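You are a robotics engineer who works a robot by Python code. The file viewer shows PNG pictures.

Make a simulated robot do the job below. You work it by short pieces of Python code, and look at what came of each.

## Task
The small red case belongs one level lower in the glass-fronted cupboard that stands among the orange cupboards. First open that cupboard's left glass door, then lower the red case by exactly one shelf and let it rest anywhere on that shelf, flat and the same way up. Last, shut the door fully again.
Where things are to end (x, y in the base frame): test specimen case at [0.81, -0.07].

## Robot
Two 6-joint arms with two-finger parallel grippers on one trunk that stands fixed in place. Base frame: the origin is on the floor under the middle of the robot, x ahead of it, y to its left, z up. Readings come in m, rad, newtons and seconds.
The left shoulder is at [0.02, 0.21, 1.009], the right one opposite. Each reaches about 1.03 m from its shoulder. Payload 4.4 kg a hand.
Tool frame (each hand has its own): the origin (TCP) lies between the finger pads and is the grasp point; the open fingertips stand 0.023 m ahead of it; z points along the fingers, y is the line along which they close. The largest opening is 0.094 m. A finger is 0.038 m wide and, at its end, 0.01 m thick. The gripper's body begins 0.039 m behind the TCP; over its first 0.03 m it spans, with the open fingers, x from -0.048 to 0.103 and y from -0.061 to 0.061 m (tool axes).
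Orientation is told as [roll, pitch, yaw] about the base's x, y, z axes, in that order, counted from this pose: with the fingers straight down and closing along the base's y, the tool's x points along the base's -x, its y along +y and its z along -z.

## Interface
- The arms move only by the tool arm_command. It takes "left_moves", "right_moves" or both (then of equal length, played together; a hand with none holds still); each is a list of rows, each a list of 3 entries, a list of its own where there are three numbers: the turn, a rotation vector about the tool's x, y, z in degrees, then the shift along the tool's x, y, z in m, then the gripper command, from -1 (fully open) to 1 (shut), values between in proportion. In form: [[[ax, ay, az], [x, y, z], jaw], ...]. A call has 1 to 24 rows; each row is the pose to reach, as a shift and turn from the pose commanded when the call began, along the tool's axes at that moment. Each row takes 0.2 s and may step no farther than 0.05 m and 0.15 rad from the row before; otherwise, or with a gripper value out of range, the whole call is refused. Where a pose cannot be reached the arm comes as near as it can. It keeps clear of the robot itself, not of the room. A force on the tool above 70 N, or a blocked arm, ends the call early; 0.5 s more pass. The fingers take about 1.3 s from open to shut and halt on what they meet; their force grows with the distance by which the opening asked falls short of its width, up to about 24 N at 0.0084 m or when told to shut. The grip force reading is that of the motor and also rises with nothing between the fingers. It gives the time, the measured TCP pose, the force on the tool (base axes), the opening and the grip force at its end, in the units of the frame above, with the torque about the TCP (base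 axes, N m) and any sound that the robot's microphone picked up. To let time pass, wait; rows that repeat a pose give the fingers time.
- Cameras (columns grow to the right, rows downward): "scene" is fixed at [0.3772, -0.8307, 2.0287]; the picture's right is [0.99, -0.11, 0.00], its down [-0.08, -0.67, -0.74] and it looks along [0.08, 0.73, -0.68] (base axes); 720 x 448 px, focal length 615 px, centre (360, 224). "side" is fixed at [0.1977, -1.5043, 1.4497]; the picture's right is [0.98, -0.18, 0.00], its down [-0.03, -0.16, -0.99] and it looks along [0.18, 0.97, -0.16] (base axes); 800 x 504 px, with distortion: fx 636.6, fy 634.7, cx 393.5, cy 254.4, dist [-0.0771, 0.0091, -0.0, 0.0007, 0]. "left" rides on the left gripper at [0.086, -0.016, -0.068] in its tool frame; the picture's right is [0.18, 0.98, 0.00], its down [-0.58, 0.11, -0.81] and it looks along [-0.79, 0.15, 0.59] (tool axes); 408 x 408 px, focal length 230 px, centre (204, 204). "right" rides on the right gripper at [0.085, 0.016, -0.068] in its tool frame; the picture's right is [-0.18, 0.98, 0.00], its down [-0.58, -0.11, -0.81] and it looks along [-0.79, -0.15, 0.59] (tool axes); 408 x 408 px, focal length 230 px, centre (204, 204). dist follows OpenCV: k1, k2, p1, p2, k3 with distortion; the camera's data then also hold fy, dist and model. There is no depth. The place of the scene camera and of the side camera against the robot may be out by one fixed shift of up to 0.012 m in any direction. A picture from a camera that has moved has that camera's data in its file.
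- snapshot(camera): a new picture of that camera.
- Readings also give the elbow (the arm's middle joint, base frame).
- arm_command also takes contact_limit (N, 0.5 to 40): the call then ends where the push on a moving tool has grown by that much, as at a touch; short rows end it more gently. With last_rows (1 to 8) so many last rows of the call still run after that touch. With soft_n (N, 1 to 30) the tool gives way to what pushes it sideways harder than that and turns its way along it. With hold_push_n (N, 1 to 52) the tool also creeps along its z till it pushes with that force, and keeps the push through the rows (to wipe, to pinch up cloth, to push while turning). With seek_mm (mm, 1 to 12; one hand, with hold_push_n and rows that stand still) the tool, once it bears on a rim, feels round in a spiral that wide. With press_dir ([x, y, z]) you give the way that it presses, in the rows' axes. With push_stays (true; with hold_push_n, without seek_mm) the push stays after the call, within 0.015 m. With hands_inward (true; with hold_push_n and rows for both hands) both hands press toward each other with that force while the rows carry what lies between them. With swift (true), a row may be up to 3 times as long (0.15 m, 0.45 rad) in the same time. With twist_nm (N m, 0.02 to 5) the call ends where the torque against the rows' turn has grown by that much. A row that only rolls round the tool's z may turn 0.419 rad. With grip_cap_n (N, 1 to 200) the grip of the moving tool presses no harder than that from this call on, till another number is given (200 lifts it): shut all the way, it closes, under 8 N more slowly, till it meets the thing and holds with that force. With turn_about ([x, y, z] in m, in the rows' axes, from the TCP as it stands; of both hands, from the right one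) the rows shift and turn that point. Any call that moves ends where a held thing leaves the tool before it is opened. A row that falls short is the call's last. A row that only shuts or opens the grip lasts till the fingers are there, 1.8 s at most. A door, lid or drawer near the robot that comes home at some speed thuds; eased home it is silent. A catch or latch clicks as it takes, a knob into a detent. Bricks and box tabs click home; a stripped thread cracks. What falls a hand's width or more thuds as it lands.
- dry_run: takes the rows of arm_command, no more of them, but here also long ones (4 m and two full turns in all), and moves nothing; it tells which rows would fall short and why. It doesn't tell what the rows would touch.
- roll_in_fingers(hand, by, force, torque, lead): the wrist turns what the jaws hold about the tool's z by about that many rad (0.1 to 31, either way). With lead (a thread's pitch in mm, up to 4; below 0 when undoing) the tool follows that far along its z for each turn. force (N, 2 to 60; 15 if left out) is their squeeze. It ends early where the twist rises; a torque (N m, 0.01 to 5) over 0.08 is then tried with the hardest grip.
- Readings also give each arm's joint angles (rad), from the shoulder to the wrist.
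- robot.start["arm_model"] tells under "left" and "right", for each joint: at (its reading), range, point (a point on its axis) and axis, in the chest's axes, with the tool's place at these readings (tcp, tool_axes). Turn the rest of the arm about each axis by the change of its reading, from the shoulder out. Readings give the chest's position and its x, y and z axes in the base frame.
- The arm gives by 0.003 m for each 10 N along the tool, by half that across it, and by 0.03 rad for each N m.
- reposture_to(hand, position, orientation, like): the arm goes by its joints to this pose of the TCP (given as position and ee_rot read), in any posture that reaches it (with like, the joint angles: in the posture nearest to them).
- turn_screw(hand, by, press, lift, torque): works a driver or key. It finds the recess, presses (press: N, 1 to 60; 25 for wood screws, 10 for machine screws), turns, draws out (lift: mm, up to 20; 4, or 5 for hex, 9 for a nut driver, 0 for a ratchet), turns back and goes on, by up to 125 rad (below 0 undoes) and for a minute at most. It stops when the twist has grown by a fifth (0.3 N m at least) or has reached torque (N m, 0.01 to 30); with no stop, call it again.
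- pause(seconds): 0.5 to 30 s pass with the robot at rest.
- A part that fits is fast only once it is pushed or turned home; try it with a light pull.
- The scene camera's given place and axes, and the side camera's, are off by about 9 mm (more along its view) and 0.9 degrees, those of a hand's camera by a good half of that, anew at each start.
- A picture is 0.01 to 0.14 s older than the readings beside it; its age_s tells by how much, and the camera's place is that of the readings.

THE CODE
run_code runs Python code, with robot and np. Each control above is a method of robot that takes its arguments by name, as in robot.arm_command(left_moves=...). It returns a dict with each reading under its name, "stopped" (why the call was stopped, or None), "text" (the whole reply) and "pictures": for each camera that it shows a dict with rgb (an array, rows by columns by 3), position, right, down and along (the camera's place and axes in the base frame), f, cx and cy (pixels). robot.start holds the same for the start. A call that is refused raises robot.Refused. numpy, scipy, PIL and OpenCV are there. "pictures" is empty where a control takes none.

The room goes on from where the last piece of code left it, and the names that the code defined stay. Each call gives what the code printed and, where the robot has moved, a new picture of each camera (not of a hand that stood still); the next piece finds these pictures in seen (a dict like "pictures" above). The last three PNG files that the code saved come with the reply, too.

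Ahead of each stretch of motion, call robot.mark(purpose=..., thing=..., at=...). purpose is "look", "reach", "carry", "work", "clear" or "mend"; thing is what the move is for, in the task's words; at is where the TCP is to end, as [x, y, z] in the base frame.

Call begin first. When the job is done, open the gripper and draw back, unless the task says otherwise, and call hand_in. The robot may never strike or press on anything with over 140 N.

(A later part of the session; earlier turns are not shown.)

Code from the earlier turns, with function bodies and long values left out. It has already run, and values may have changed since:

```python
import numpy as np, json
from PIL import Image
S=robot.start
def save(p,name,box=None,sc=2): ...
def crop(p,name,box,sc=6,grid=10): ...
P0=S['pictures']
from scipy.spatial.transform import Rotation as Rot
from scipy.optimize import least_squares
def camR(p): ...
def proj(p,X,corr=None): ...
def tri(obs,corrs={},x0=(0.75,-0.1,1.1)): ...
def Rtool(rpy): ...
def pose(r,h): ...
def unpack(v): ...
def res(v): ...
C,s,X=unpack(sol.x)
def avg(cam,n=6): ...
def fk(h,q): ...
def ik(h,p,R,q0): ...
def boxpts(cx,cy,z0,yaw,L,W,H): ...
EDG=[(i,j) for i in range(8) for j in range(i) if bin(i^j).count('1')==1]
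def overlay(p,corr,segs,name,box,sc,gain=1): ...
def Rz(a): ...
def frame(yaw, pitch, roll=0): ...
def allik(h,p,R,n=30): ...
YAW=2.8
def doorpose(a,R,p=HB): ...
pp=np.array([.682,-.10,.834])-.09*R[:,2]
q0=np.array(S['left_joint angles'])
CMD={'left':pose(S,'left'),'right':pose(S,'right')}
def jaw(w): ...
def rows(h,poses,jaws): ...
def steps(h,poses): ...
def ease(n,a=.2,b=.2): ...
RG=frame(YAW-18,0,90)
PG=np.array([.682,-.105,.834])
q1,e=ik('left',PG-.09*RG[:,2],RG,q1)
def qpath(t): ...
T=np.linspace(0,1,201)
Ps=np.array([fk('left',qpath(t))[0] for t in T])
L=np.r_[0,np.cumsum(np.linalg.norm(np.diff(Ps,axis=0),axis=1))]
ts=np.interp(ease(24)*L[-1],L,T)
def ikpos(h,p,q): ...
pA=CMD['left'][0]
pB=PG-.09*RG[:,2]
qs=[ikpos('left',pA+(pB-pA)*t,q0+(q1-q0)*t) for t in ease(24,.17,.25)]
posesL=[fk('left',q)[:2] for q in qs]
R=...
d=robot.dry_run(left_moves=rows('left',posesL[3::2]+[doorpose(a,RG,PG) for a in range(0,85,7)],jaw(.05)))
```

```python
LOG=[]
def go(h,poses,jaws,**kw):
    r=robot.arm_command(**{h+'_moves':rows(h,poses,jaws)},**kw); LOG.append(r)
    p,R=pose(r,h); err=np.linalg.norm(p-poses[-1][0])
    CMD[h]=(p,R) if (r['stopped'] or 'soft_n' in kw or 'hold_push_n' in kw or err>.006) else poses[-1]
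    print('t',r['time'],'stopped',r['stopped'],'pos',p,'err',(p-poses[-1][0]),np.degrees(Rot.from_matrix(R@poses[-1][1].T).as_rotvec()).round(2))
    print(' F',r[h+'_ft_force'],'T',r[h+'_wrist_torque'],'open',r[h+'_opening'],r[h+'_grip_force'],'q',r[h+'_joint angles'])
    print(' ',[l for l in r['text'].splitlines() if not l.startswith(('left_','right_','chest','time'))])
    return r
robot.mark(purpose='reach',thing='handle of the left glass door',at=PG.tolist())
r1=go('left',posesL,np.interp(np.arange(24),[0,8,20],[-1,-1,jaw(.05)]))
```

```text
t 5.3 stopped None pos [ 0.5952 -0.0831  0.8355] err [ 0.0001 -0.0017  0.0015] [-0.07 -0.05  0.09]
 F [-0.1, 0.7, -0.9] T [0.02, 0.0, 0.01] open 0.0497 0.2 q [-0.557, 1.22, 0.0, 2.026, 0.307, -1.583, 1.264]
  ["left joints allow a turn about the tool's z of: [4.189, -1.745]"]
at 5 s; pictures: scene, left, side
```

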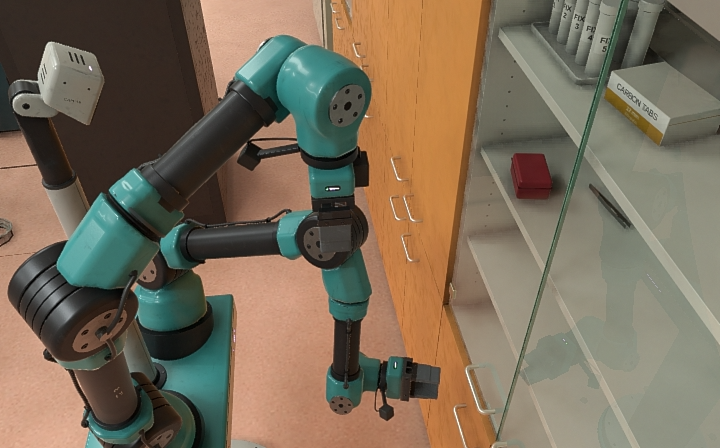

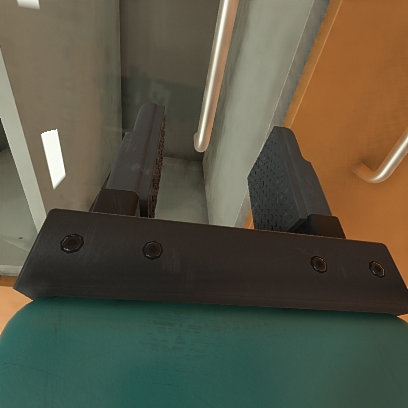

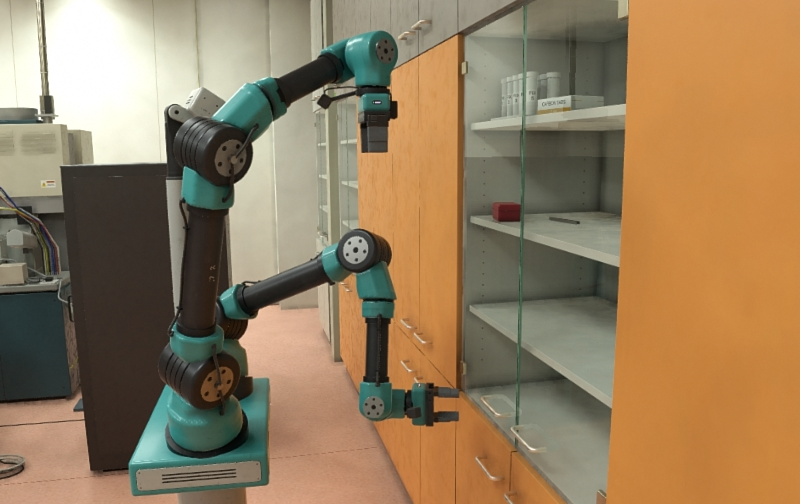

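```python
P1={c:seen[c] for c in('scene','side','left')}
def fingers(p,R,w):
    out=[]
    for sy in(-1,1):
        out.append([p+R@[sx*.019,sy*(w/2+t),.023] for sx,t in((1,0),(-1,0),(-1,.01),(1,.01),(1,0))])
    return out
p1,R1=pose(r1,'left')
sg=fingers(p1,R1,.0497)+[[X[k] for k in('hfootL','hcornL','hcornR','hfootR')],[X['midtop'],X['cornL']],[X['lowfootL'],X['lowfootL']-[.03,0,0]]]
overlay(P1['scene'],C['scene'],sg,'a.png',(395,345,505,425),10)
overlay(P1['side'],C['side'],sg,'b.png',(420,370,530,440),10)
overlay(P1['left'],C['left'],sg,'c.png',(90,0,408,240),4)
for c in('scene','side'):
    for f in sg[:2]: print(c,proj(P1[c],np.array(f[:4]),C[c]).round(1).tolist())
```

```text
scene [[439.6, 384.5], [440.7, 369.6], [441.0, 366.9], [440.0, 381.9]]
scene [[437.8, 397.1], [438.9, 382.3], [438.6, 384.7], [437.5, 399.6]]
side [[459.0, 398.0], [458.7, 392.2], [458.8, 388.4], [459.0, 394.1]]
side [[458.8, 417.2], [458.6, 411.0], [458.5, 414.7], [458.8, 421.0]]
at 5 s; pictures: a.png, b.png, c.png
```

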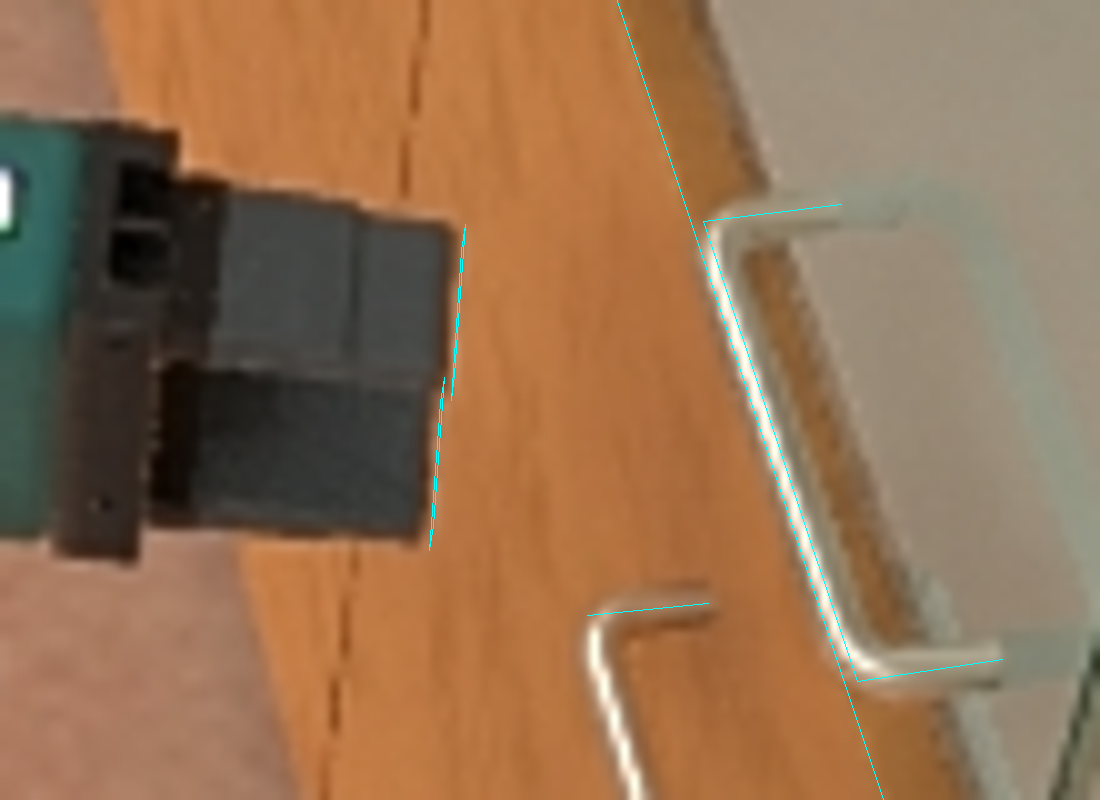

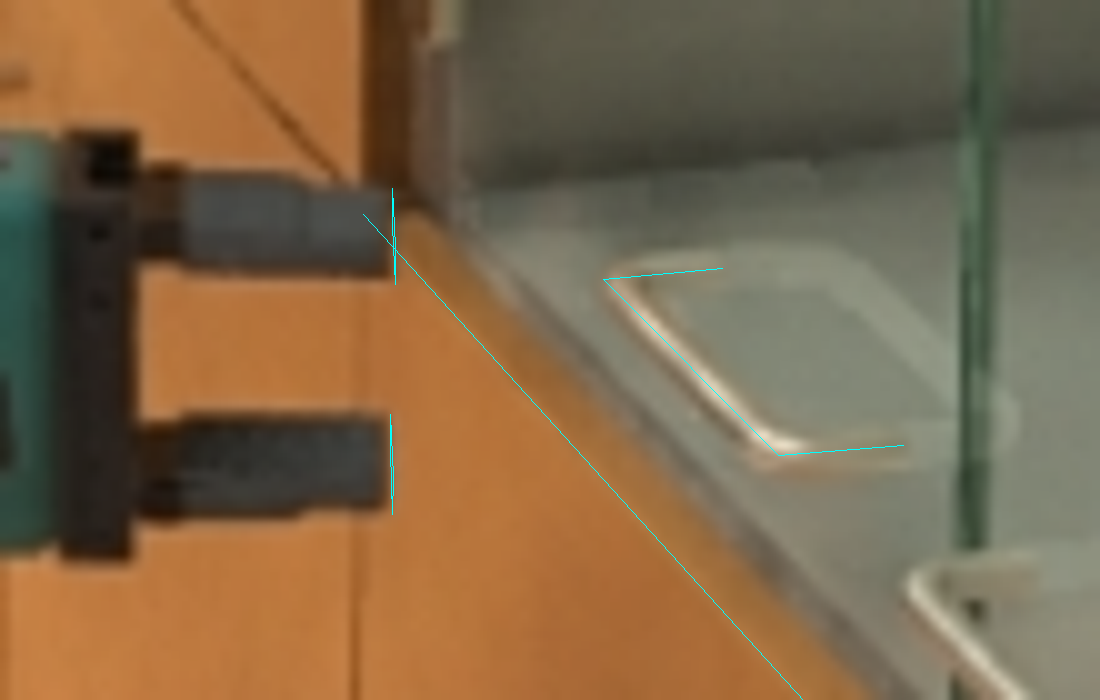

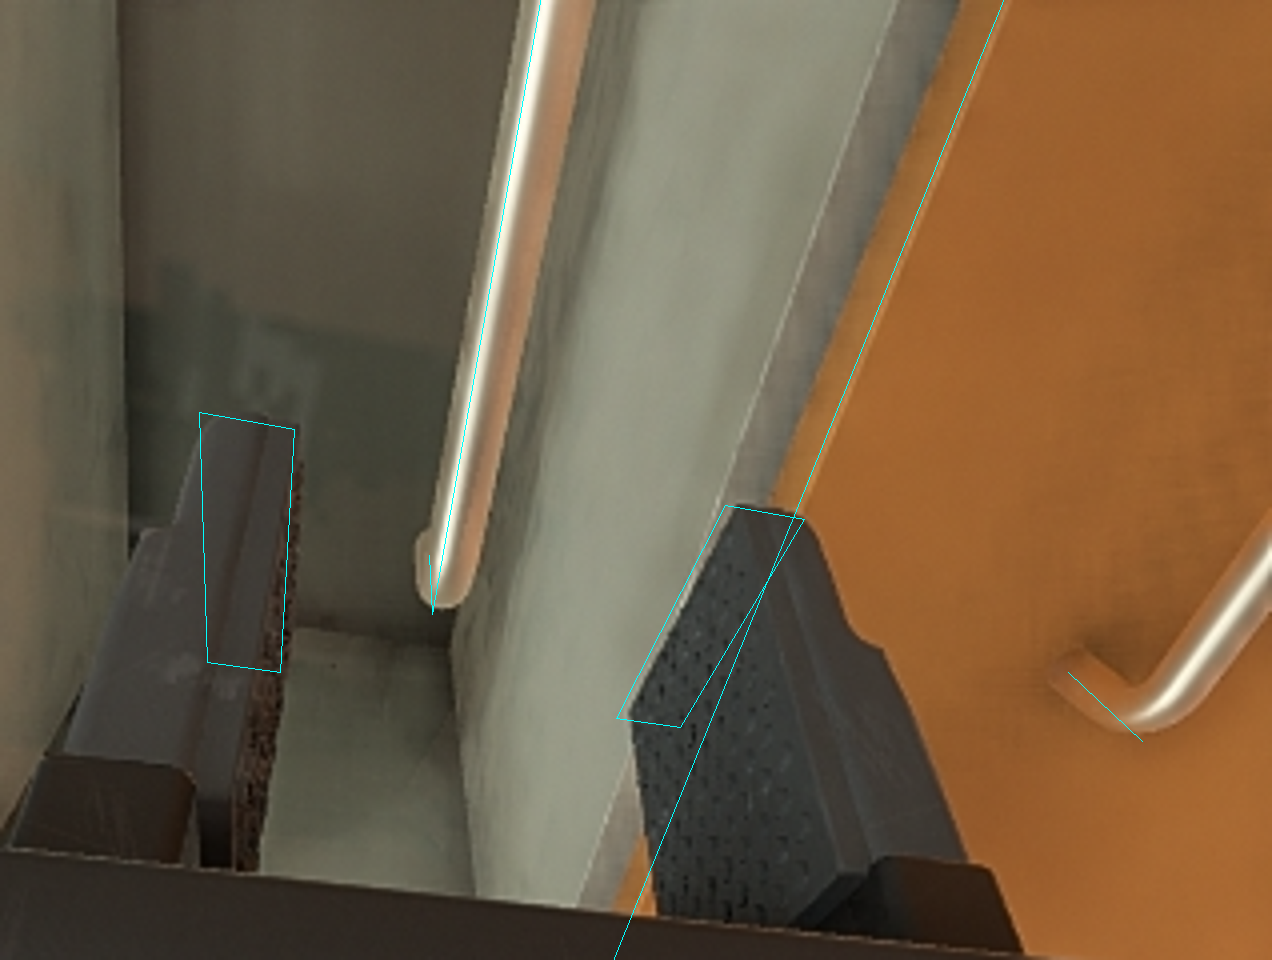

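```python
from scipy.spatial.transform import Slerp
def line(h,p,R=None,n=6,a=.35,b=.35,start=None):
    p0,Ra=start or CMD[h]; R=Ra if R is None else R; sl=Slerp([0,1],Rot.from_matrix([Ra,R]))
    return [(p0+(np.array(p)-p0)*t,sl(min(t,1)).as_matrix()) for t in ease(n,a,b)]
CMD['left']=pose(r1,'left')
PG=np.array([.686,-.105,.832])
robot.mark(purpose='reach',thing='handle of the left glass door',at=PG.tolist())
ps=line('left',PG,RG,8,.3,.5)
r2=go('left',ps+[ps[-1]],[jaw(.05)]*4+[jaw(.035)]*4+[1])
```

```text
t 7.8 stopped None pos [ 0.6849 -0.1038  0.8318] err [-0.0011  0.0012 -0.0002] [-0.03 -0.12  0.09]
 F [-0.6, 0.4, 5.4] T [0.05, 0.1, 0.12] open 0.0109 24.2 q [-0.497, 1.255, 0.0, 1.766, 0.253, -1.367, 1.201]
  ["left joints allow a turn about the tool's z of: [4.189, -1.745]"]
at 8 s; pictures: scene, left, side
```

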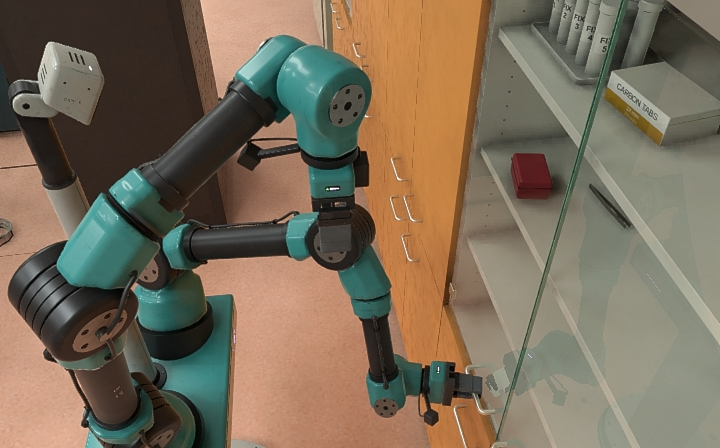

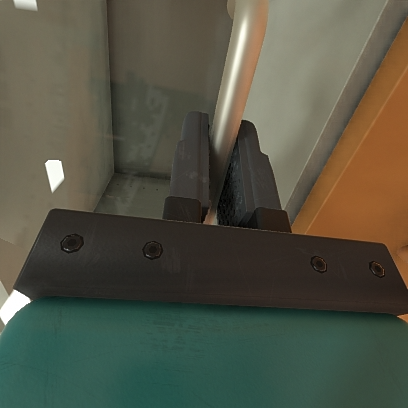

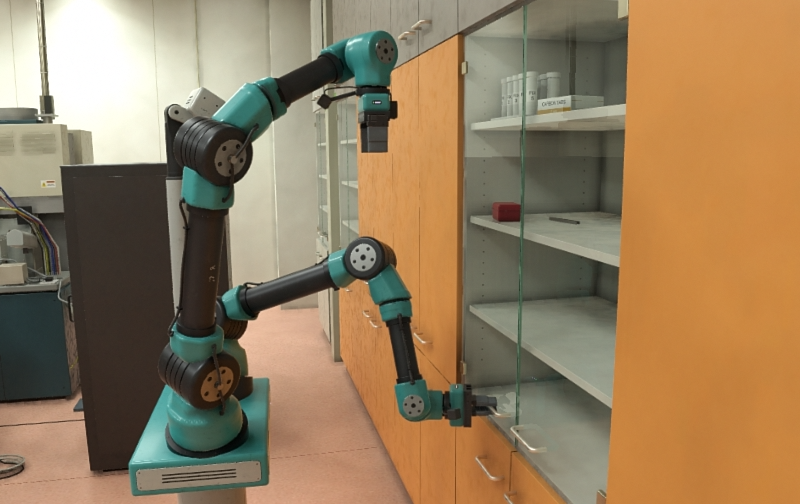

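```python
print(tri([('left',P0['left'],(178.7,90)),('right',P0['right'],(356.5,76.3)),('scene',P0['scene'],(449.5,282.5))],C))
print(tri([('left',P0['left'],(169.3,89.3)),('right',P0['right'],(346,78.3)),('scene',P0['scene'],(453,290.5))],C))
HG=np.array([.707,.188,0]); 
PG=np.array([.686,-.105,.8327])
def arc(a0,a1,n,a=.3,b=.3): return [doorpose(a0+(a1-a0)*t,RG,PG) for t in ease(n,a,b)]
robot.mark(purpose='work',thing='left glass door',at=doorpose(82,RG,PG)[0].tolist())
r3=go('left',arc(0,25,12,.5,.25),1)
```

```text
(array([0.6992, 0.1844, 0.8511]), array([-0.1898, -0.1094,  0.2383, -0.1422,  0.2712,  0.0202]))
(array([0.7012, 0.1565, 0.8517]), array([-0.    , -0.4372,  0.3268,  0.5094,  0.0082,  0.1881]))
t 10.5 stopped None pos [ 0.5642 -0.0684  0.8315] err [ 0.0001  0.0003 -0.0012] [ 0.07  0.08 -0.53]
 F [3.9, 4.0, -2.0] T [-0.01, -0.01, -0.43] open 0.0109 24.3 q [-0.38, 1.152, 0.0, 2.232, -0.29, -1.578, 1.23]
  ["left joints allow a turn about the tool's z of: [4.189, -1.745]"]
at 11 s; pictures: scene, left, side
```

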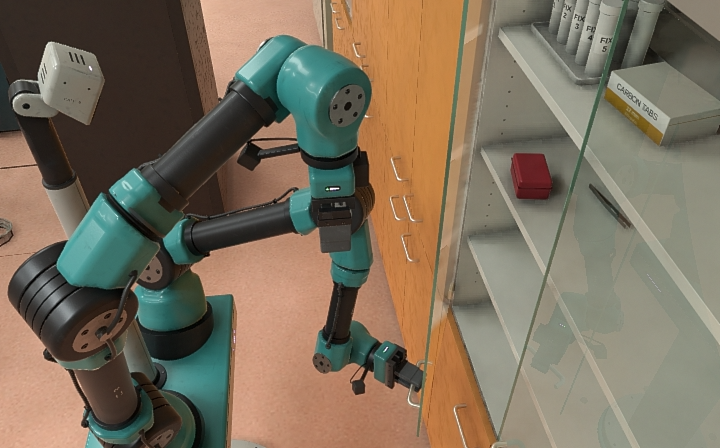

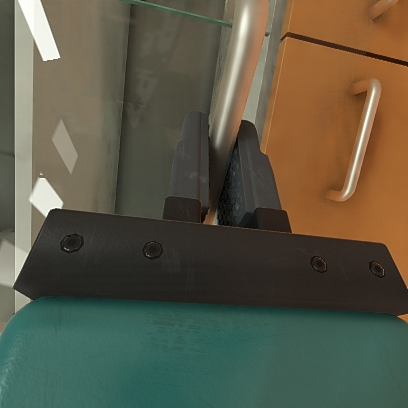

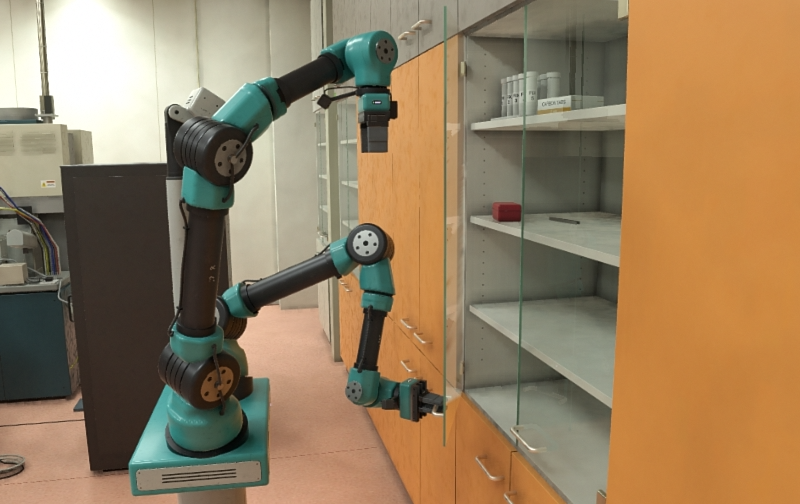

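```python
P3={c:seen[c] for c in('scene','side','left')}
Q=lambda a,p,H=None: (HG if H is None else H)+Rz(-np.radians(a))@(np.array(p)-(HG if H is None else H))
He=HG-[.0025,0,0]
p3,R3=pose(r3,'left')
sg=[[Q(25,X[k],He) for k in('hfootL','hcornL','hcornR','hfootR')],[Q(25,[.7228,-.2015,z],He) for z in np.linspace(.76,1.76,10)]]
overlay(P3['scene'],C['scene'],sg,'a.png',(380,345,460,445),9)
overlay(P3['side'],C['side'],sg,'b.png',(400,370,480,455),10)
print(r2['pictures'].keys())
im=np.concatenate([r2['pictures']['left']['rgb'][0:240,150:310],P3['left']['rgb'][0:240,150:310]],1)
Image.fromarray(im).resize((1280,960),Image.BICUBIC).save('c.png')
```

```text
dict_keys([])
Traceback (most recent call last):
  File "code16", line 10, in <module>
    im=np.concatenate([r2['pictures']['left']['rgb'][0:240,150:310],P3['left']['rgb'][0:240,150:310]],1)
                       ~~~~~~~~~~~~~~^^^^^^^^
KeyError: 'left'
at 11 s; pictures: a.png, b.png
```

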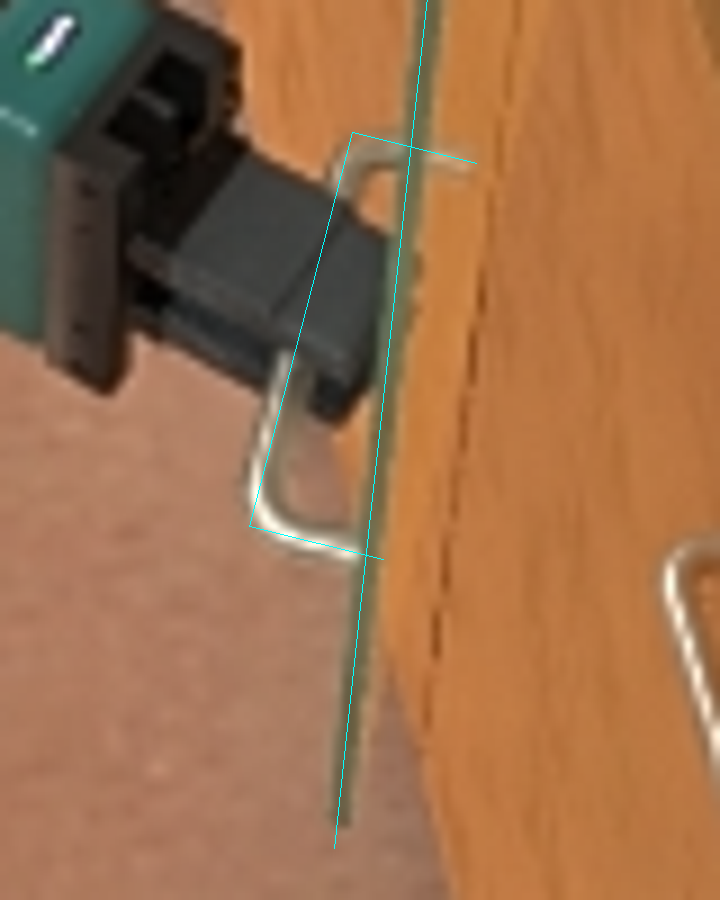

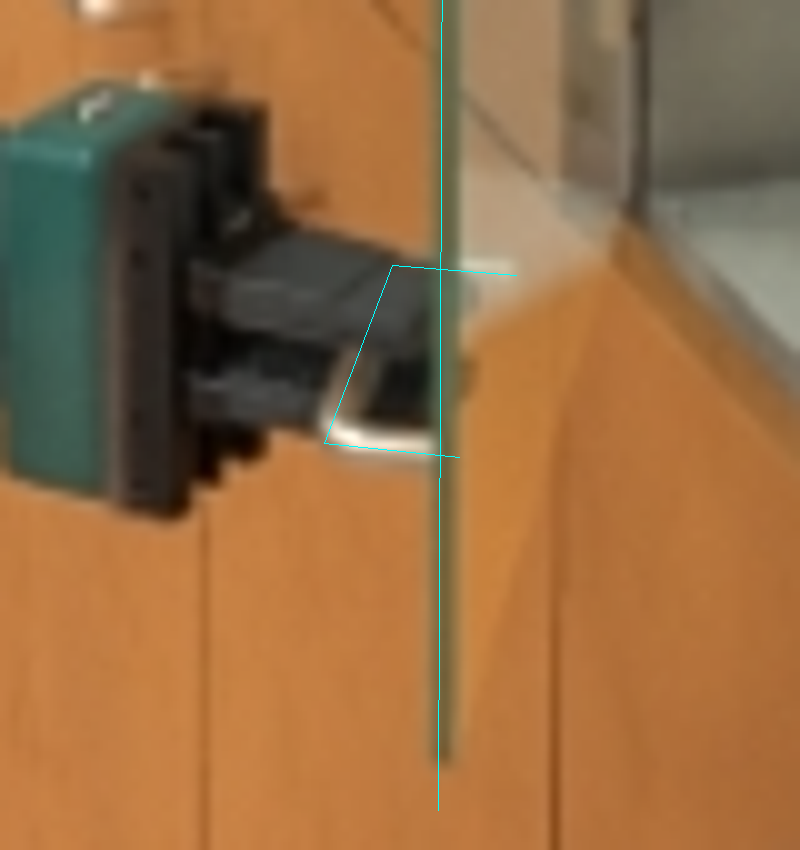

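```python
HG=np.array([.709,.182,0]); PG=np.array([.686,-.105,.8327])
print(doorpose(25.5,RG,PG)[0],CMD['left'][0])
ps=arc(25.5,82,20,.2,.3); print(steps('left',ps).max(0))
robot.mark(purpose='work',thing='left glass door',at=ps[-1][0].tolist())
r4=go('left',ps,1)
```

```text
[ 0.5647 -0.0671  0.8327] [ 0.5641 -0.0687  0.8327]
[0.0189 0.0657]
t 14.8 stopped None pos [0.4201 0.1637 0.8326] err [-0.0015 -0.0011 -0.0001] [ 0.11  0.04 -0.82]
 F [-2.5, -0.8, 0.5] T [0.0, -0.05, -0.38] open 0.0109 24.4 q [0.496, 0.904, 0.0, 2.32, -2.189, -1.171, 1.552]
  ["left joints allow a turn about the tool's z of: [4.538, -1.396]"]
at 15 s; pictures: scene, left, side
```

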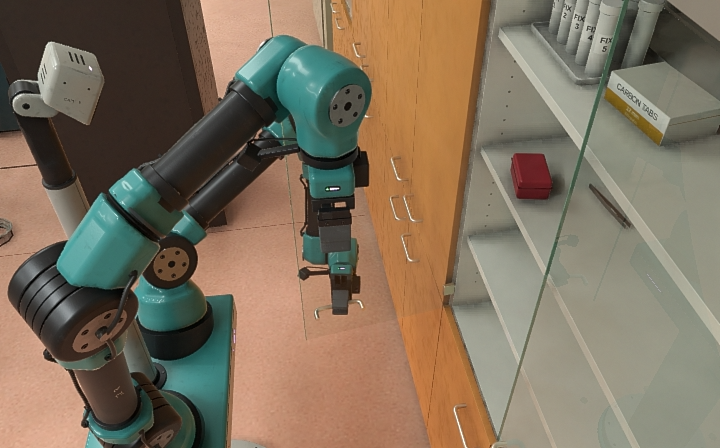

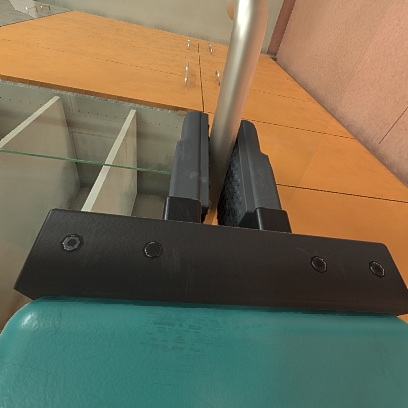

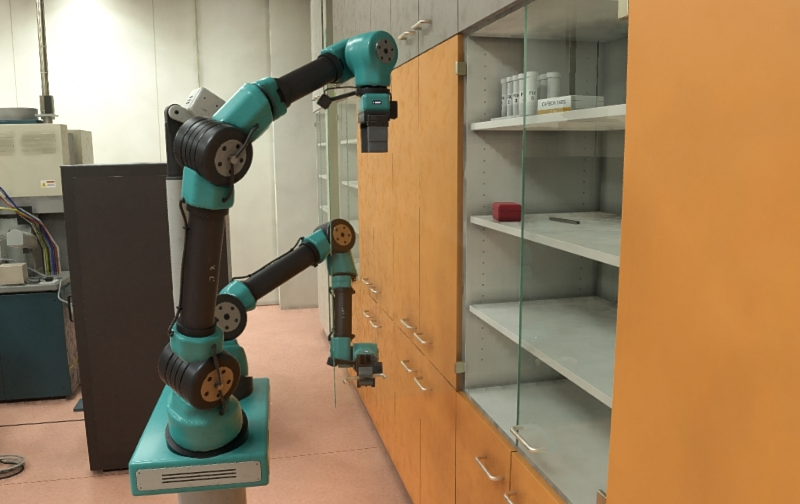

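```python
P4={c:seen[c] for c in('scene','side','left')}
def cyl(a,b,r,n=16,step=.015):
    a=np.array(a);b=np.array(b); d=b-a; L=np.linalg.norm(d); d/=L; u=np.cross(d,[.3,.5,.8]); u/=np.linalg.norm(u); v=np.cross(d,u)
    th=np.linspace(0,2*np.pi,n+1); ring=np.outer(np.cos(th),u)+np.outer(np.sin(th),v)
    return [a+d*s+r*ring for s in np.linspace(0,L,max(2,int(L/step)))]+[a+.5*r*ring,b+.5*r*ring]
def tbox(p,R,xs,ys,zs):
    B=np.array([p+R@[x,y,z] for x in xs for y in ys for z in zs]); return [np.linspace(B[i],B[j],5) for i,j in EDG]
def body(h,q,w=.094):
    p,R,pts,ax=fk(h,q); W=pts[5]; f=ax[4]/np.linalg.norm(ax[4]); E=pts[4]+f*((W-pts[4])@f); o=(W-E)/np.linalg.norm(W-E); fd=(E-pts[4])/np.linalg.norm(E-pts[4])
    sy=1 if h=='right' else -1
    return dict(upper=cyl(pts[1],pts[3],.045),elbow=cyl(pts[3]-.07*ax[3],pts[3]+.07*ax[3],.062),fore=cyl(pts[4],E-.03*fd,.04),
      wrist=cyl(E-.02*o,W+.042*o,.043),neck=cyl(W,p-.1*R[:,2],.04),
      grip=tbox(p,R,(-.028,.028),(-.055,.055),(-.11,-.039)),gbox=tbox(p,R,(-.048,-.02),(-.03,.03),(-.1,-.05)),
      cam=tbox(p,R,(.07,.11),(sy*.016-.02,sy*.016+.02),(-.1,-.055)),
      fing=tbox(p,R,(-.019,.019),(w/2,w/2+.014),(-.04,.023))+tbox(p,R,(-.019,.019),(-w/2-.014,-w/2),(-.04,.023)))
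bd=body('right',r4['right_joint angles']); sg=sum([v if k in('grip','gbox','cam','fing') else v[:-2:3]+[v[-3]] for k,v in bd.items()],[])
overlay(P4['scene'],C['scene'],sg,'a.png',(0,10,400,380),3)
overlay(P4['side'],C['side'],sg,'b.png',(160,10,420,210),5)
```

```text
at 15 s; pictures: a.png, b.png
```

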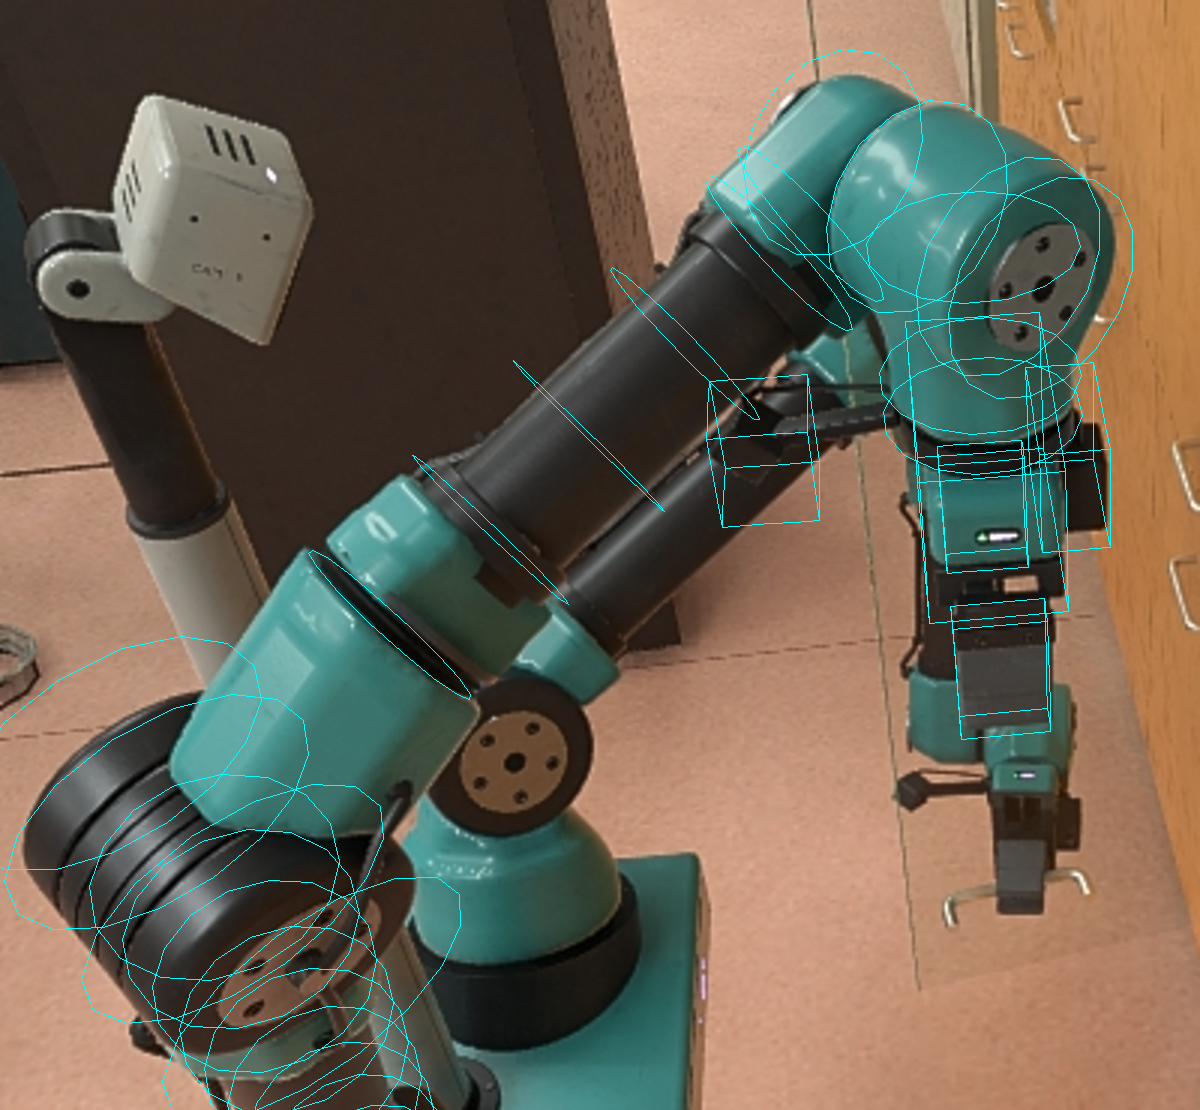

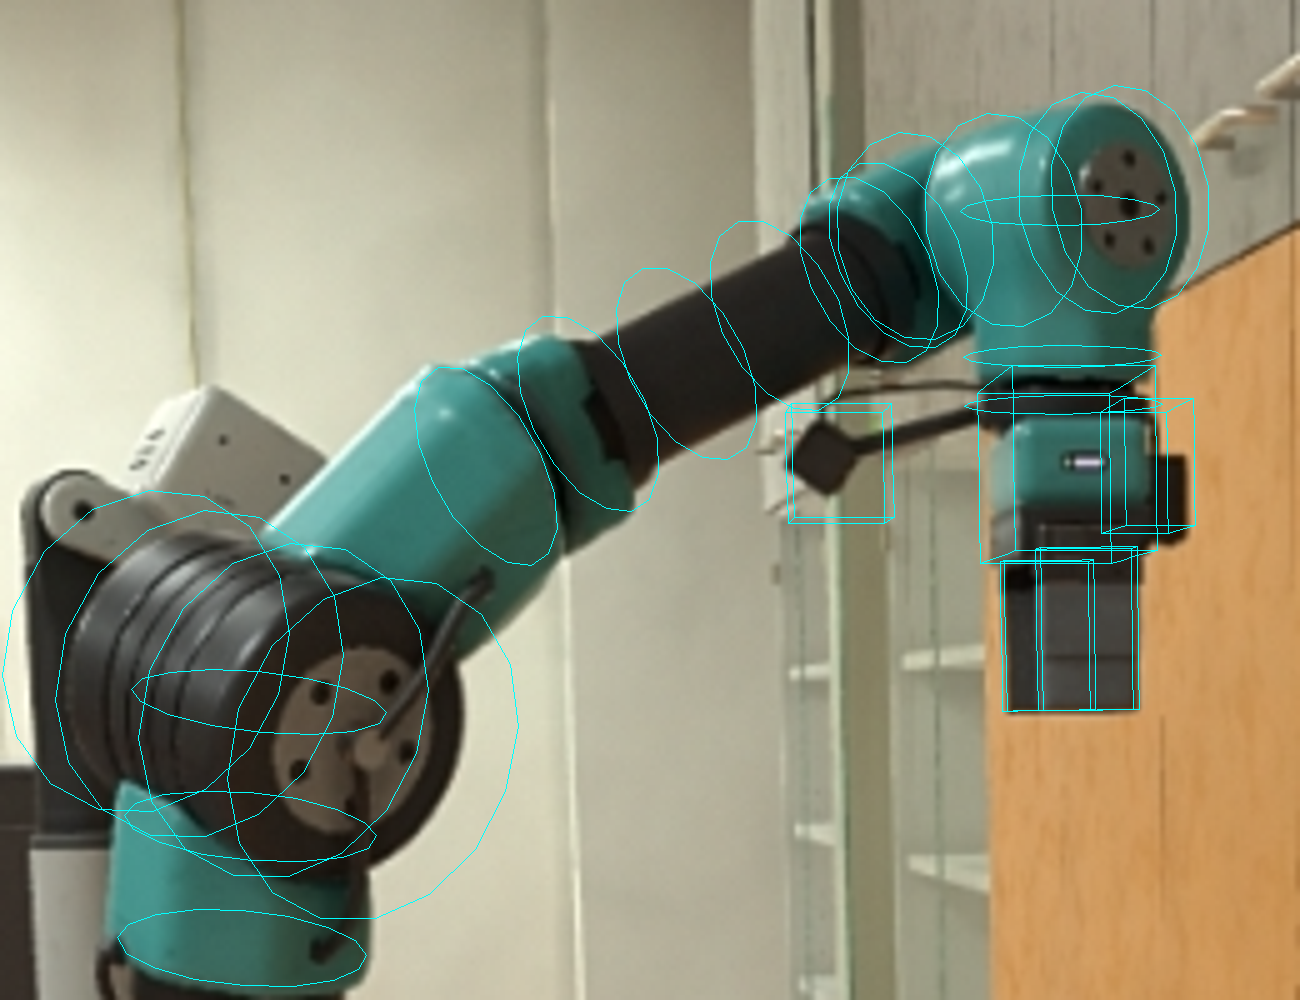

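```python
DE,_=tri([('scene',P4['scene'],(306.3,339)),('side',P4['side'],(335.3,406.5))],C); print('door edge',DE,_)
def sdbox(Pn,o,yaw,lo,hi):
    L=(Pn-o)@Rz(yaw); d=np.maximum(np.array(lo)-L,L-np.array(hi)); return np.linalg.norm(np.maximum(d,0),axis=1)+np.minimum(d.max(1),0)
O=np.array([.7235,.1725,0]); yw=np.radians(2.8); dv=DE-HG
OBS={'door':(HG,np.arctan2(dv[1],dv[0]),(0,-.004,.76),(.39,.004,1.78)),'wall':(O,yw,(-.015,0,.7),(.45,.02,1.8)),'rdoor':(O,yw,(-.022,-.8,.76),(-.012,-.375,1.8)),
 'sh1':(O,yw,(0,-.76,1.003),(.4,0,1.022)),'sh2':(O,yw,(0,-.76,1.257),(.4,0,1.2755)),'sh3':(O,yw,(0,-.76,1.511),(.4,0,1.53))}
def clear(h,q,w=.094):
    bd={k:np.concatenate(v) for k,v in body(h,q,w).items()}; out={}
    for o,a in OBS.items():
        ds={k:sdbox(v,*a).min() for k,v in bd.items()}; k=min(ds,key=ds.get)
        if ds[k]<.07: out[o]=(k,round(float(ds[k]),3))
    return out
qp=[-0.5929,0.7159,0,1.2871,-1.3576,0.837,-1.7514]
for pitch in(20,30,40):
    R=frame(-9,pitch)
    for back,up in((0,0),(.04,.005),(.08,.015),(.11,.025)):
        p=np.array([.775,.04,1.308+up])-back*Rz(np.radians(-9))[:,0]; q,e=ik('right',p,R,qp); print(pitch,back,p,q.round(2),clear('right',q))
    for p in([.66,-.03,1.32],[.66,-.05,1.2],[.66,-.05,1.08],[.81,-.07,1.055]):
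        q,e=ik('right',np.array(p),R,q); print(pitch,p,q.round(2),round(e,4),clear('right',q))
```

```text
door edge [0.3304 0.1103 0.7731] [-0.037  -0.0043  0.0406  0.0047]
20 0 [0.775 0.04  1.308] [-0.56  0.69  0.    1.42 -1.7   0.8  -1.45] {'door': ('wrist', 0.049), 'wall': ('grip', 0.065), 'sh2': ('fing', 0.007), 'sh3': ('cam', 0.066)}
20 0.04 [0.7355 0.0463 1.313 ] [-0.6   0.62  0.    1.53 -1.73  0.84 -1.39] {'door': ('wrist', 0.033), 'wall': ('fing', 0.059), 'sh2': ('fing', 0.012)}
20 0.08 [0.696  0.0525 1.323 ] [-0.65  0.56  0.    1.62 -1.72  0.88 -1.36] {'door': ('wrist', 0.019), 'wall': ('fing', 0.059), 'sh2': ('fing', 0.023)}
20 0.11 [0.6664 0.0572 1.333 ] [-0.69  0.51  0.    1.68 -1.7   0.92 -1.35] {'door': ('wrist', 0.008), 'wall': ('fing', 0.059), 'sh2': ('fing', 0.048)}
20 [0.66, -0.03, 1.32] [-0.56  0.38  0.    1.84 -1.82  0.82 -1.28] 0.0 {'sh2': ('fing', 0.05)}
20 [0.66, -0.05, 1.2] [-0.43  0.44  0.    2.04 -2.17  0.84 -0.91] 0.0 {'sh2': ('fing', 0.058)}
20 [0.66, -0.05, 1.08] [-0.33  0.59  0.    2.14 -2.42  0.97 -0.63] 0.0 {'sh1': ('fing', 0.057)}
20 [0.81, -0.07, 1.055] [-0.22  0.81  0.    1.71 -2.44  0.77 -0.76] 0.0 {'sh1': ('gbox', 0.005), 'sh2': ('cam', 0.064)}
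30 0 [0.775 0.04  1.308] [-0.59  0.71  0.    1.3  -1.36  0.84 -1.75] {'door': ('wrist', 0.026), 'wall': ('grip', 0.065), 'sh2': ('fing', 0.005), 'sh3': ('cam', 0.058)}
30 0.04 [0.7355 0.0463 1.313 ] [-0.63  0.64  0.    1.43 -1.4   0.86 -1.66] {'door': ('wrist', 0.018), 'wall': ('fing', 0.059), 'sh2': ('fing', 0.01), 'sh3': ('cam', 0.058)}
30 0.08 [0.696  0.0525 1.323 ] [-0.68  0.57  0.    1.52 -1.41  0.89 -1.61] {'door': ('wrist', 0.008), 'wall': ('fing', 0.059), 'sh2': ('fing', 0.022), 'sh3': ('cam', 0.069)}
30 0.11 [0.6664 0.0572 1.333 ] [-0.72  0.53  0.    1.58 -1.4   0.92 -1.59] {'door': ('wrist', -0.0), 'wall': ('fing', 0.059), 'sh2': ('fing', 0.05)}
30 [0.66, -0.03, 1.32] [-0.6   0.4   0.    1.76 -1.49  0.82 -1.55] 0.0 {'sh2': ('fing', 0.052)}
30 [0.66, -0.05, 1.2] [-0.47  0.43  0.    2.   -1.86  0.75 -1.15] 0.0 {'sh2': ('fing', 0.062)}
30 [0.66, -0.05, 1.08] [-0.36  0.56  0.    2.11 -2.21  0.81 -0.79] 0.0 {'sh1': ('fing', 0.06)}
30 [0.81, -0.07, 1.055] [-0.24  0.79  0.    1.69 -2.16  0.64 -0.99] 0.0 {'sh1': ('fing', 0.005), 'sh2': ('cam', 0.057)}
40 0 [0.775 0.04  1.308] [-0.62  0.76  0.    1.12 -1.05  0.96 -2.02] {'door': ('wrist', 0.013), 'wall': ('grip', 0.065), 'sh2': ('fing', 0.003), 'sh3': ('cam', 0.054)}
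40 0.04 [0.7355 0.0463 1.313 ] [-0.65  0.68  0.    1.27 -1.09  0.95 -1.93] {'door': ('wrist', 0.004), 'wall': ('fing', 0.059), 'sh2': ('fing', 0.008), 'sh3': ('cam', 0.049)}
40 0.08 [0.696  0.0525 1.323 ] [-0.7   0.61  0.    1.38 -1.11  0.97 -1.86] {'door': ('wrist', -0.003), 'wall': ('fing', 0.059), 'sh2': ('fing', 0.024), 'sh3': ('cam', 0.055)}
40 0.11 [0.6664 0.0572 1.333 ] [-0.73  0.56  0.    1.45 -1.12  0.99 -1.82] {'door': ('wrist', -0.004), 'wall': ('fing', 0.059), 'sh2': ('fing', 0.053), 'sh3': ('cam', 0.066)}
40 [0.66, -0.03, 1.32] [-0.63  0.42  0.    1.63 -1.17  0.89 -1.82] 0.0 {'sh2': ('fing', 0.053)}
40 [0.66, -0.05, 1.2] [-0.51  0.44  0.    1.92 -1.5   0.72 -1.45] 0.0 {'sh2': ('cam', 0.063)}
40 [0.66, -0.05, 1.08] [-0.39  0.55  0.    2.07 -1.91  0.68 -1.03] 0.0 {'sh1': ('fing', 0.062)}
40 [0.81, -0.07, 1.055] [-0.28  0.79  0.    1.63 -1.76  0.57 -1.32] 0.0 {'sh1': ('fing', 0.004), 'sh2': ('cam', 0.053)}
at 15 s; pictures: none, as the robot has not moved
```

```python
RC=frame(-9,22); fw=Rz(np.radians(-9))[:,0]
PC=np.array([.777,.04,1.3095]); pre=PC-.078*fw+[0,0,.010]
CMD['right']=pose(r4,'right'); qa=np.array(r4['right_joint angles']); qb,e=ik('right',pre,RC,qp); pA=CMD['right'][0]
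n=24; sp=ease(n,.3,.3); sr=np.r_[ease(22,.12,.15),1,1]
sl=Slerp([0,1],Rot.from_matrix([CMD['right'][1],RC]))
mid=(pA+pre)/2+[.03,-.03,-.03]
posesR=[((1-t)**2*pA+2*t*(1-t)*mid+t*t*pre,sl(min(u,1)).as_matrix()) for t,u in zip(sp,ease(n,.08,.12))]
q=qa
for (p,R),st in zip(posesR,steps('right',posesR)):
    q,e=ik('right',p,R,q); print(p,R[:,2].round(2),q.round(2),round(e,4),st,clear('right',q))
print()
qs=[ikpos('right',p,qa+(qb-qa)*u) for (p,_),u in zip(posesR,ease(n,.08,.12))]; posesR2=[fk('right',q)[:2] for q in qs]
for q,(p,R),st in zip(qs,posesR2,steps('right',posesR2)): print(p,R[:,2].round(2),q.round(2),st,clear('right',q))
```

```text
[ 0.398  -0.2103  1.4749] [-0.   -0.02 -1.  ] [-0.69  0.1   0.    1.26 -0.32  2.01  0.55] 0.0012 [0.0019 0.0363] {}
[ 0.4025 -0.2077  1.4722] [-0.   -0.08 -1.  ] [-0.7   0.11  0.    1.28 -0.37  2.01  0.46] 0.0038 [0.0058 0.1087] {}
[ 0.4099 -0.2035  1.4678] [ 0.01 -0.16 -0.99] [-0.71  0.12  0.    1.31 -0.43  2.01  0.34] 0.0047 [0.0096 0.1394] {}
[ 0.4203 -0.1974  1.4618] [ 0.02 -0.23 -0.97] [-0.72  0.15  0.    1.32 -0.5   2.01  0.22] 0.0024 [0.0134 0.1394] {}
[ 0.4334 -0.1895  1.4541] [ 0.05 -0.3  -0.95] [-0.73  0.18  0.    1.34 -0.57  1.99  0.11] 0.0 [0.0172 0.1394] {}
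[ 0.4493 -0.1795  1.4449] [ 0.08 -0.37 -0.93] [-0.73  0.21  0.    1.37 -0.64  1.96 -0.  ] 0.0 [0.0208 0.1394] {}
[ 0.4677 -0.1675  1.4345] [ 0.12 -0.43 -0.89] [-0.73  0.24  0.    1.4  -0.71  1.92 -0.11] 0.0 [0.0244 0.1394] {}
[ 0.4876 -0.1537  1.4233] [ 0.17 -0.48 -0.86] [-0.73  0.27  0.    1.42 -0.77  1.87 -0.21] 0.0 [0.0266 0.1394] {}
[ 0.5071 -0.1396  1.4125] [ 0.22 -0.52 -0.82] [-0.74  0.31  0.    1.44 -0.84  1.82 -0.3 ] 0.0 [0.0265 0.1394] {}
[ 0.5263 -0.1249  1.4021] [ 0.28 -0.56 -0.78] [-0.74  0.34  0.    1.46 -0.91  1.76 -0.39] 0.0 [0.0262 0.1394] {'door': ('wrist', 0.065)}
[ 0.545  -0.1099  1.3922] [ 0.34 -0.58 -0.74] [-0.73  0.37  0.    1.48 -0.98  1.7  -0.48] 0.0 [0.026  0.1394] {'door': ('wrist', 0.051)}
[ 0.5632 -0.0944  1.3826] [ 0.4  -0.59 -0.7 ] [-0.73  0.4   0.    1.5  -1.04  1.65 -0.56] 0.0 [0.0258 0.1394] {'door': ('wrist', 0.039)}
[ 0.5811 -0.0786  1.3736] [ 0.47 -0.6  -0.65] [-0.73  0.43  0.    1.52 -1.11  1.58 -0.64] 0.0 [0.0256 0.1394] {'door': ('wrist', 0.028)}
[ 0.5985 -0.0623  1.3649] [ 0.53 -0.59 -0.61] [-0.73  0.46  0.    1.53 -1.18  1.52 -0.72] 0.0 [0.0254 0.1394] {'door': ('wrist', 0.019)}
[ 0.6155 -0.0455  1.3567] [ 0.6  -0.57 -0.57] [-0.72  0.48  0.    1.54 -1.24  1.45 -0.8 ] 0.0 [0.0252 0.1394] {'door': ('wrist', 0.012)}
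[ 0.6321 -0.0284  1.3488] [ 0.66 -0.54 -0.53] [-0.72  0.51  0.    1.55 -1.31  1.39 -0.87] 0.0 [0.0251 0.1394] {'door': ('wrist', 0.006)}
[ 0.6482 -0.0108  1.3415] [ 0.71 -0.5  -0.49] [-0.71  0.53  0.    1.55 -1.37  1.32 -0.95] 0.0 [0.0249 0.1394] {'door': ('wrist', 0.001), 'sh2': ('fing', 0.068)}
[0.6624 0.0054 1.3352] [ 0.77 -0.45 -0.46] [-0.7   0.55  0.    1.55 -1.43  1.24 -1.03] 0.0 [0.0225 0.1394] {'door': ('wrist', -0.0), 'sh2': ('fing', 0.054)}
[0.6742 0.0194 1.3301] [ 0.81 -0.39 -0.43] [-0.69  0.57  0.    1.56 -1.49  1.17 -1.11] 0.0 [0.019  0.1394] {'door': ('wrist', 0.001), 'sh2': ('fing', 0.044)}
[0.6836 0.0311 1.3261] [ 0.85 -0.33 -0.41] [-0.68  0.57  0.    1.57 -1.54  1.09 -1.19] 0.0 [0.0155 0.1394] {'door': ('wrist', 0.005), 'sh2': ('fing', 0.035)}
[0.6908 0.0403 1.3232] [ 0.88 -0.26 -0.39] [-0.67  0.57  0.    1.59 -1.6   1.01 -1.27] 0.0 [0.012  0.1394] {'door': ('wrist', 0.012), 'wall': ('fing', 0.068), 'sh2': ('fing', 0.028)}
[0.6959 0.0469 1.3211] [ 0.9  -0.2  -0.38] [-0.66  0.57  0.    1.6  -1.64  0.93 -1.34] 0.0 [0.0086 0.1207] {'door': ('wrist', 0.019), 'wall': ('fing', 0.063), 'sh2': ('fing', 0.023)}
[0.699  0.0509 1.3199] [ 0.91 -0.16 -0.38] [-0.65  0.57  0.    1.6  -1.66  0.89 -1.39] 0.0 [0.0052 0.0726] {'door': ('wrist', 0.021), 'wall': ('fing', 0.06), 'sh2': ('fing', 0.019)}
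[0.7    0.0522 1.3195] [ 0.92 -0.15 -0.37] [-0.65  0.57  0.    1.6  -1.67  0.87 -1.4 ] 0.0 [0.0017 0.0242] {'door': ('wrist', 0.022), 'wall': ('fing', 0.059), 'sh2': ('fing', 0.018)}

[ 0.398  -0.2103  1.4749] [ 0.02 -0.01 -1.  ] [-0.69  0.09  0.    1.26 -0.31  1.99  0.56] [0.0019 0.0296] {}
[ 0.4025 -0.2077  1.4722] [ 0.06 -0.04 -1.  ] [-0.7   0.08  0.    1.29 -0.36  1.95  0.49] [0.0058 0.0922] {}
[ 0.4099 -0.2035  1.4678] [ 0.12 -0.08 -0.99] [-0.72  0.08  0.    1.34 -0.43  1.9   0.4 ] [0.0096 0.1212] {}
[ 0.4203 -0.1974  1.4618] [ 0.17 -0.13 -0.98] [-0.73  0.09  0.    1.38 -0.49  1.85  0.31] [0.0134 0.1243] {}
[ 0.4334 -0.1895  1.4541] [ 0.22 -0.18 -0.96] [-0.74  0.1   0.    1.41 -0.55  1.8   0.21] [0.0172 0.128 ] {}
[ 0.4493 -0.1795  1.4449] [ 0.26 -0.23 -0.94] [-0.74  0.12  0.    1.45 -0.62  1.74  0.12] [0.0208 0.1321] {}
[ 0.4677 -0.1675  1.4345] [ 0.3  -0.27 -0.91] [-0.74  0.15  0.    1.48 -0.68  1.69  0.03] [0.0244 0.1363] {}
[ 0.4876 -0.1537  1.4233] [ 0.34 -0.32 -0.88] [-0.74  0.18  0.    1.5  -0.74  1.64 -0.06] [0.0266 0.1401] {}
[ 0.5071 -0.1396  1.4125] [ 0.39 -0.35 -0.85] [-0.74  0.22  0.    1.52 -0.81  1.59 -0.16] [0.0265 0.1431] {}
[ 0.5263 -0.1249  1.4021] [ 0.43 -0.38 -0.82] [-0.74  0.25  0.    1.54 -0.87  1.53 -0.25] [0.0262 0.1454] {}
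[ 0.545  -0.1099  1.3922] [ 0.48 -0.4  -0.78] [-0.73  0.28  0.    1.56 -0.93  1.48 -0.34] [0.026  0.1473] {}
[ 0.5632 -0.0944  1.3826] [ 0.53 -0.41 -0.74] [-0.73  0.32  0.    1.57 -1.    1.43 -0.43] [0.0258 0.1487] {'door': ('wrist', 0.064)}
[ 0.5811 -0.0786  1.3736] [ 0.58 -0.42 -0.7 ] [-0.72  0.35  0.    1.58 -1.06  1.38 -0.52] [0.0256 0.1496] {'door': ('wrist', 0.053)}
[ 0.5985 -0.0623  1.3649] [ 0.62 -0.41 -0.66] [-0.72  0.39  0.    1.59 -1.12  1.32 -0.62] [0.0254 0.1502] {'door': ('wrist', 0.043)}
[ 0.6155 -0.0455  1.3567] [ 0.67 -0.4  -0.63] [-0.71  0.42  0.    1.59 -1.19  1.27 -0.71] [0.0252 0.1505] {'door': ('wrist', 0.034)}
[ 0.6321 -0.0284  1.3488] [ 0.71 -0.38 -0.59] [-0.71  0.45  0.    1.59 -1.25  1.22 -0.8 ] [0.0251 0.1505] {'door': ('wrist', 0.026)}
[ 0.6482 -0.0108  1.3415] [ 0.75 -0.36 -0.55] [-0.7   0.49  0.    1.58 -1.31  1.17 -0.89] [0.0249 0.1503] {'door': ('wrist', 0.02)}
[0.6624 0.0054 1.3352] [ 0.79 -0.33 -0.51] [-0.69  0.51  0.    1.58 -1.38  1.11 -0.98] [0.0225 0.1501] {'door': ('wrist', 0.015), 'sh2': ('fing', 0.06)}
[0.6742 0.0194 1.3301] [ 0.83 -0.29 -0.48] [-0.69  0.54  0.    1.58 -1.44  1.06 -1.08] [0.019  0.1499] {'door': ('wrist', 0.013), 'sh2': ('fing', 0.048)}
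[0.6836 0.0311 1.3261] [ 0.86 -0.26 -0.45] [-0.68  0.55  0.    1.58 -1.5   1.01 -1.17] [0.0155 0.1497] {'door': ('wrist', 0.014), 'sh2': ('fing', 0.039)}
[0.6908 0.0403 1.3232] [ 0.88 -0.21 -0.42] [-0.67  0.56  0.    1.59 -1.57  0.96 -1.26] [0.012  0.1494] {'door': ('wrist', 0.018), 'wall': ('fing', 0.069), 'sh2': ('fing', 0.03)}
[0.6959 0.0469 1.3211] [ 0.9  -0.18 -0.39] [-0.66  0.56  0.    1.6  -1.62  0.91 -1.34] [0.0086 0.129 ] {'door': ('wrist', 0.022), 'wall': ('fing', 0.063), 'sh2': ('fing', 0.024)}
[0.699  0.0509 1.3199] [ 0.91 -0.15 -0.38] [-0.65  0.57  0.    1.6  -1.65  0.88 -1.39] [0.0052 0.0775] {'door': ('wrist', 0.022), 'wall': ('fing', 0.06), 'sh2': ('fing', 0.02)}
[0.7    0.0522 1.3195] [ 0.92 -0.15 -0.37] [-0.65  0.57  0.    1.6  -1.67  0.87 -1.4 ] [0.0017 0.0258] {'door': ('wrist', 0.022), 'wall': ('fing', 0.059), 'sh2': ('fing', 0.018)}
at 15 s; pictures: none, as the robot has not moved
```

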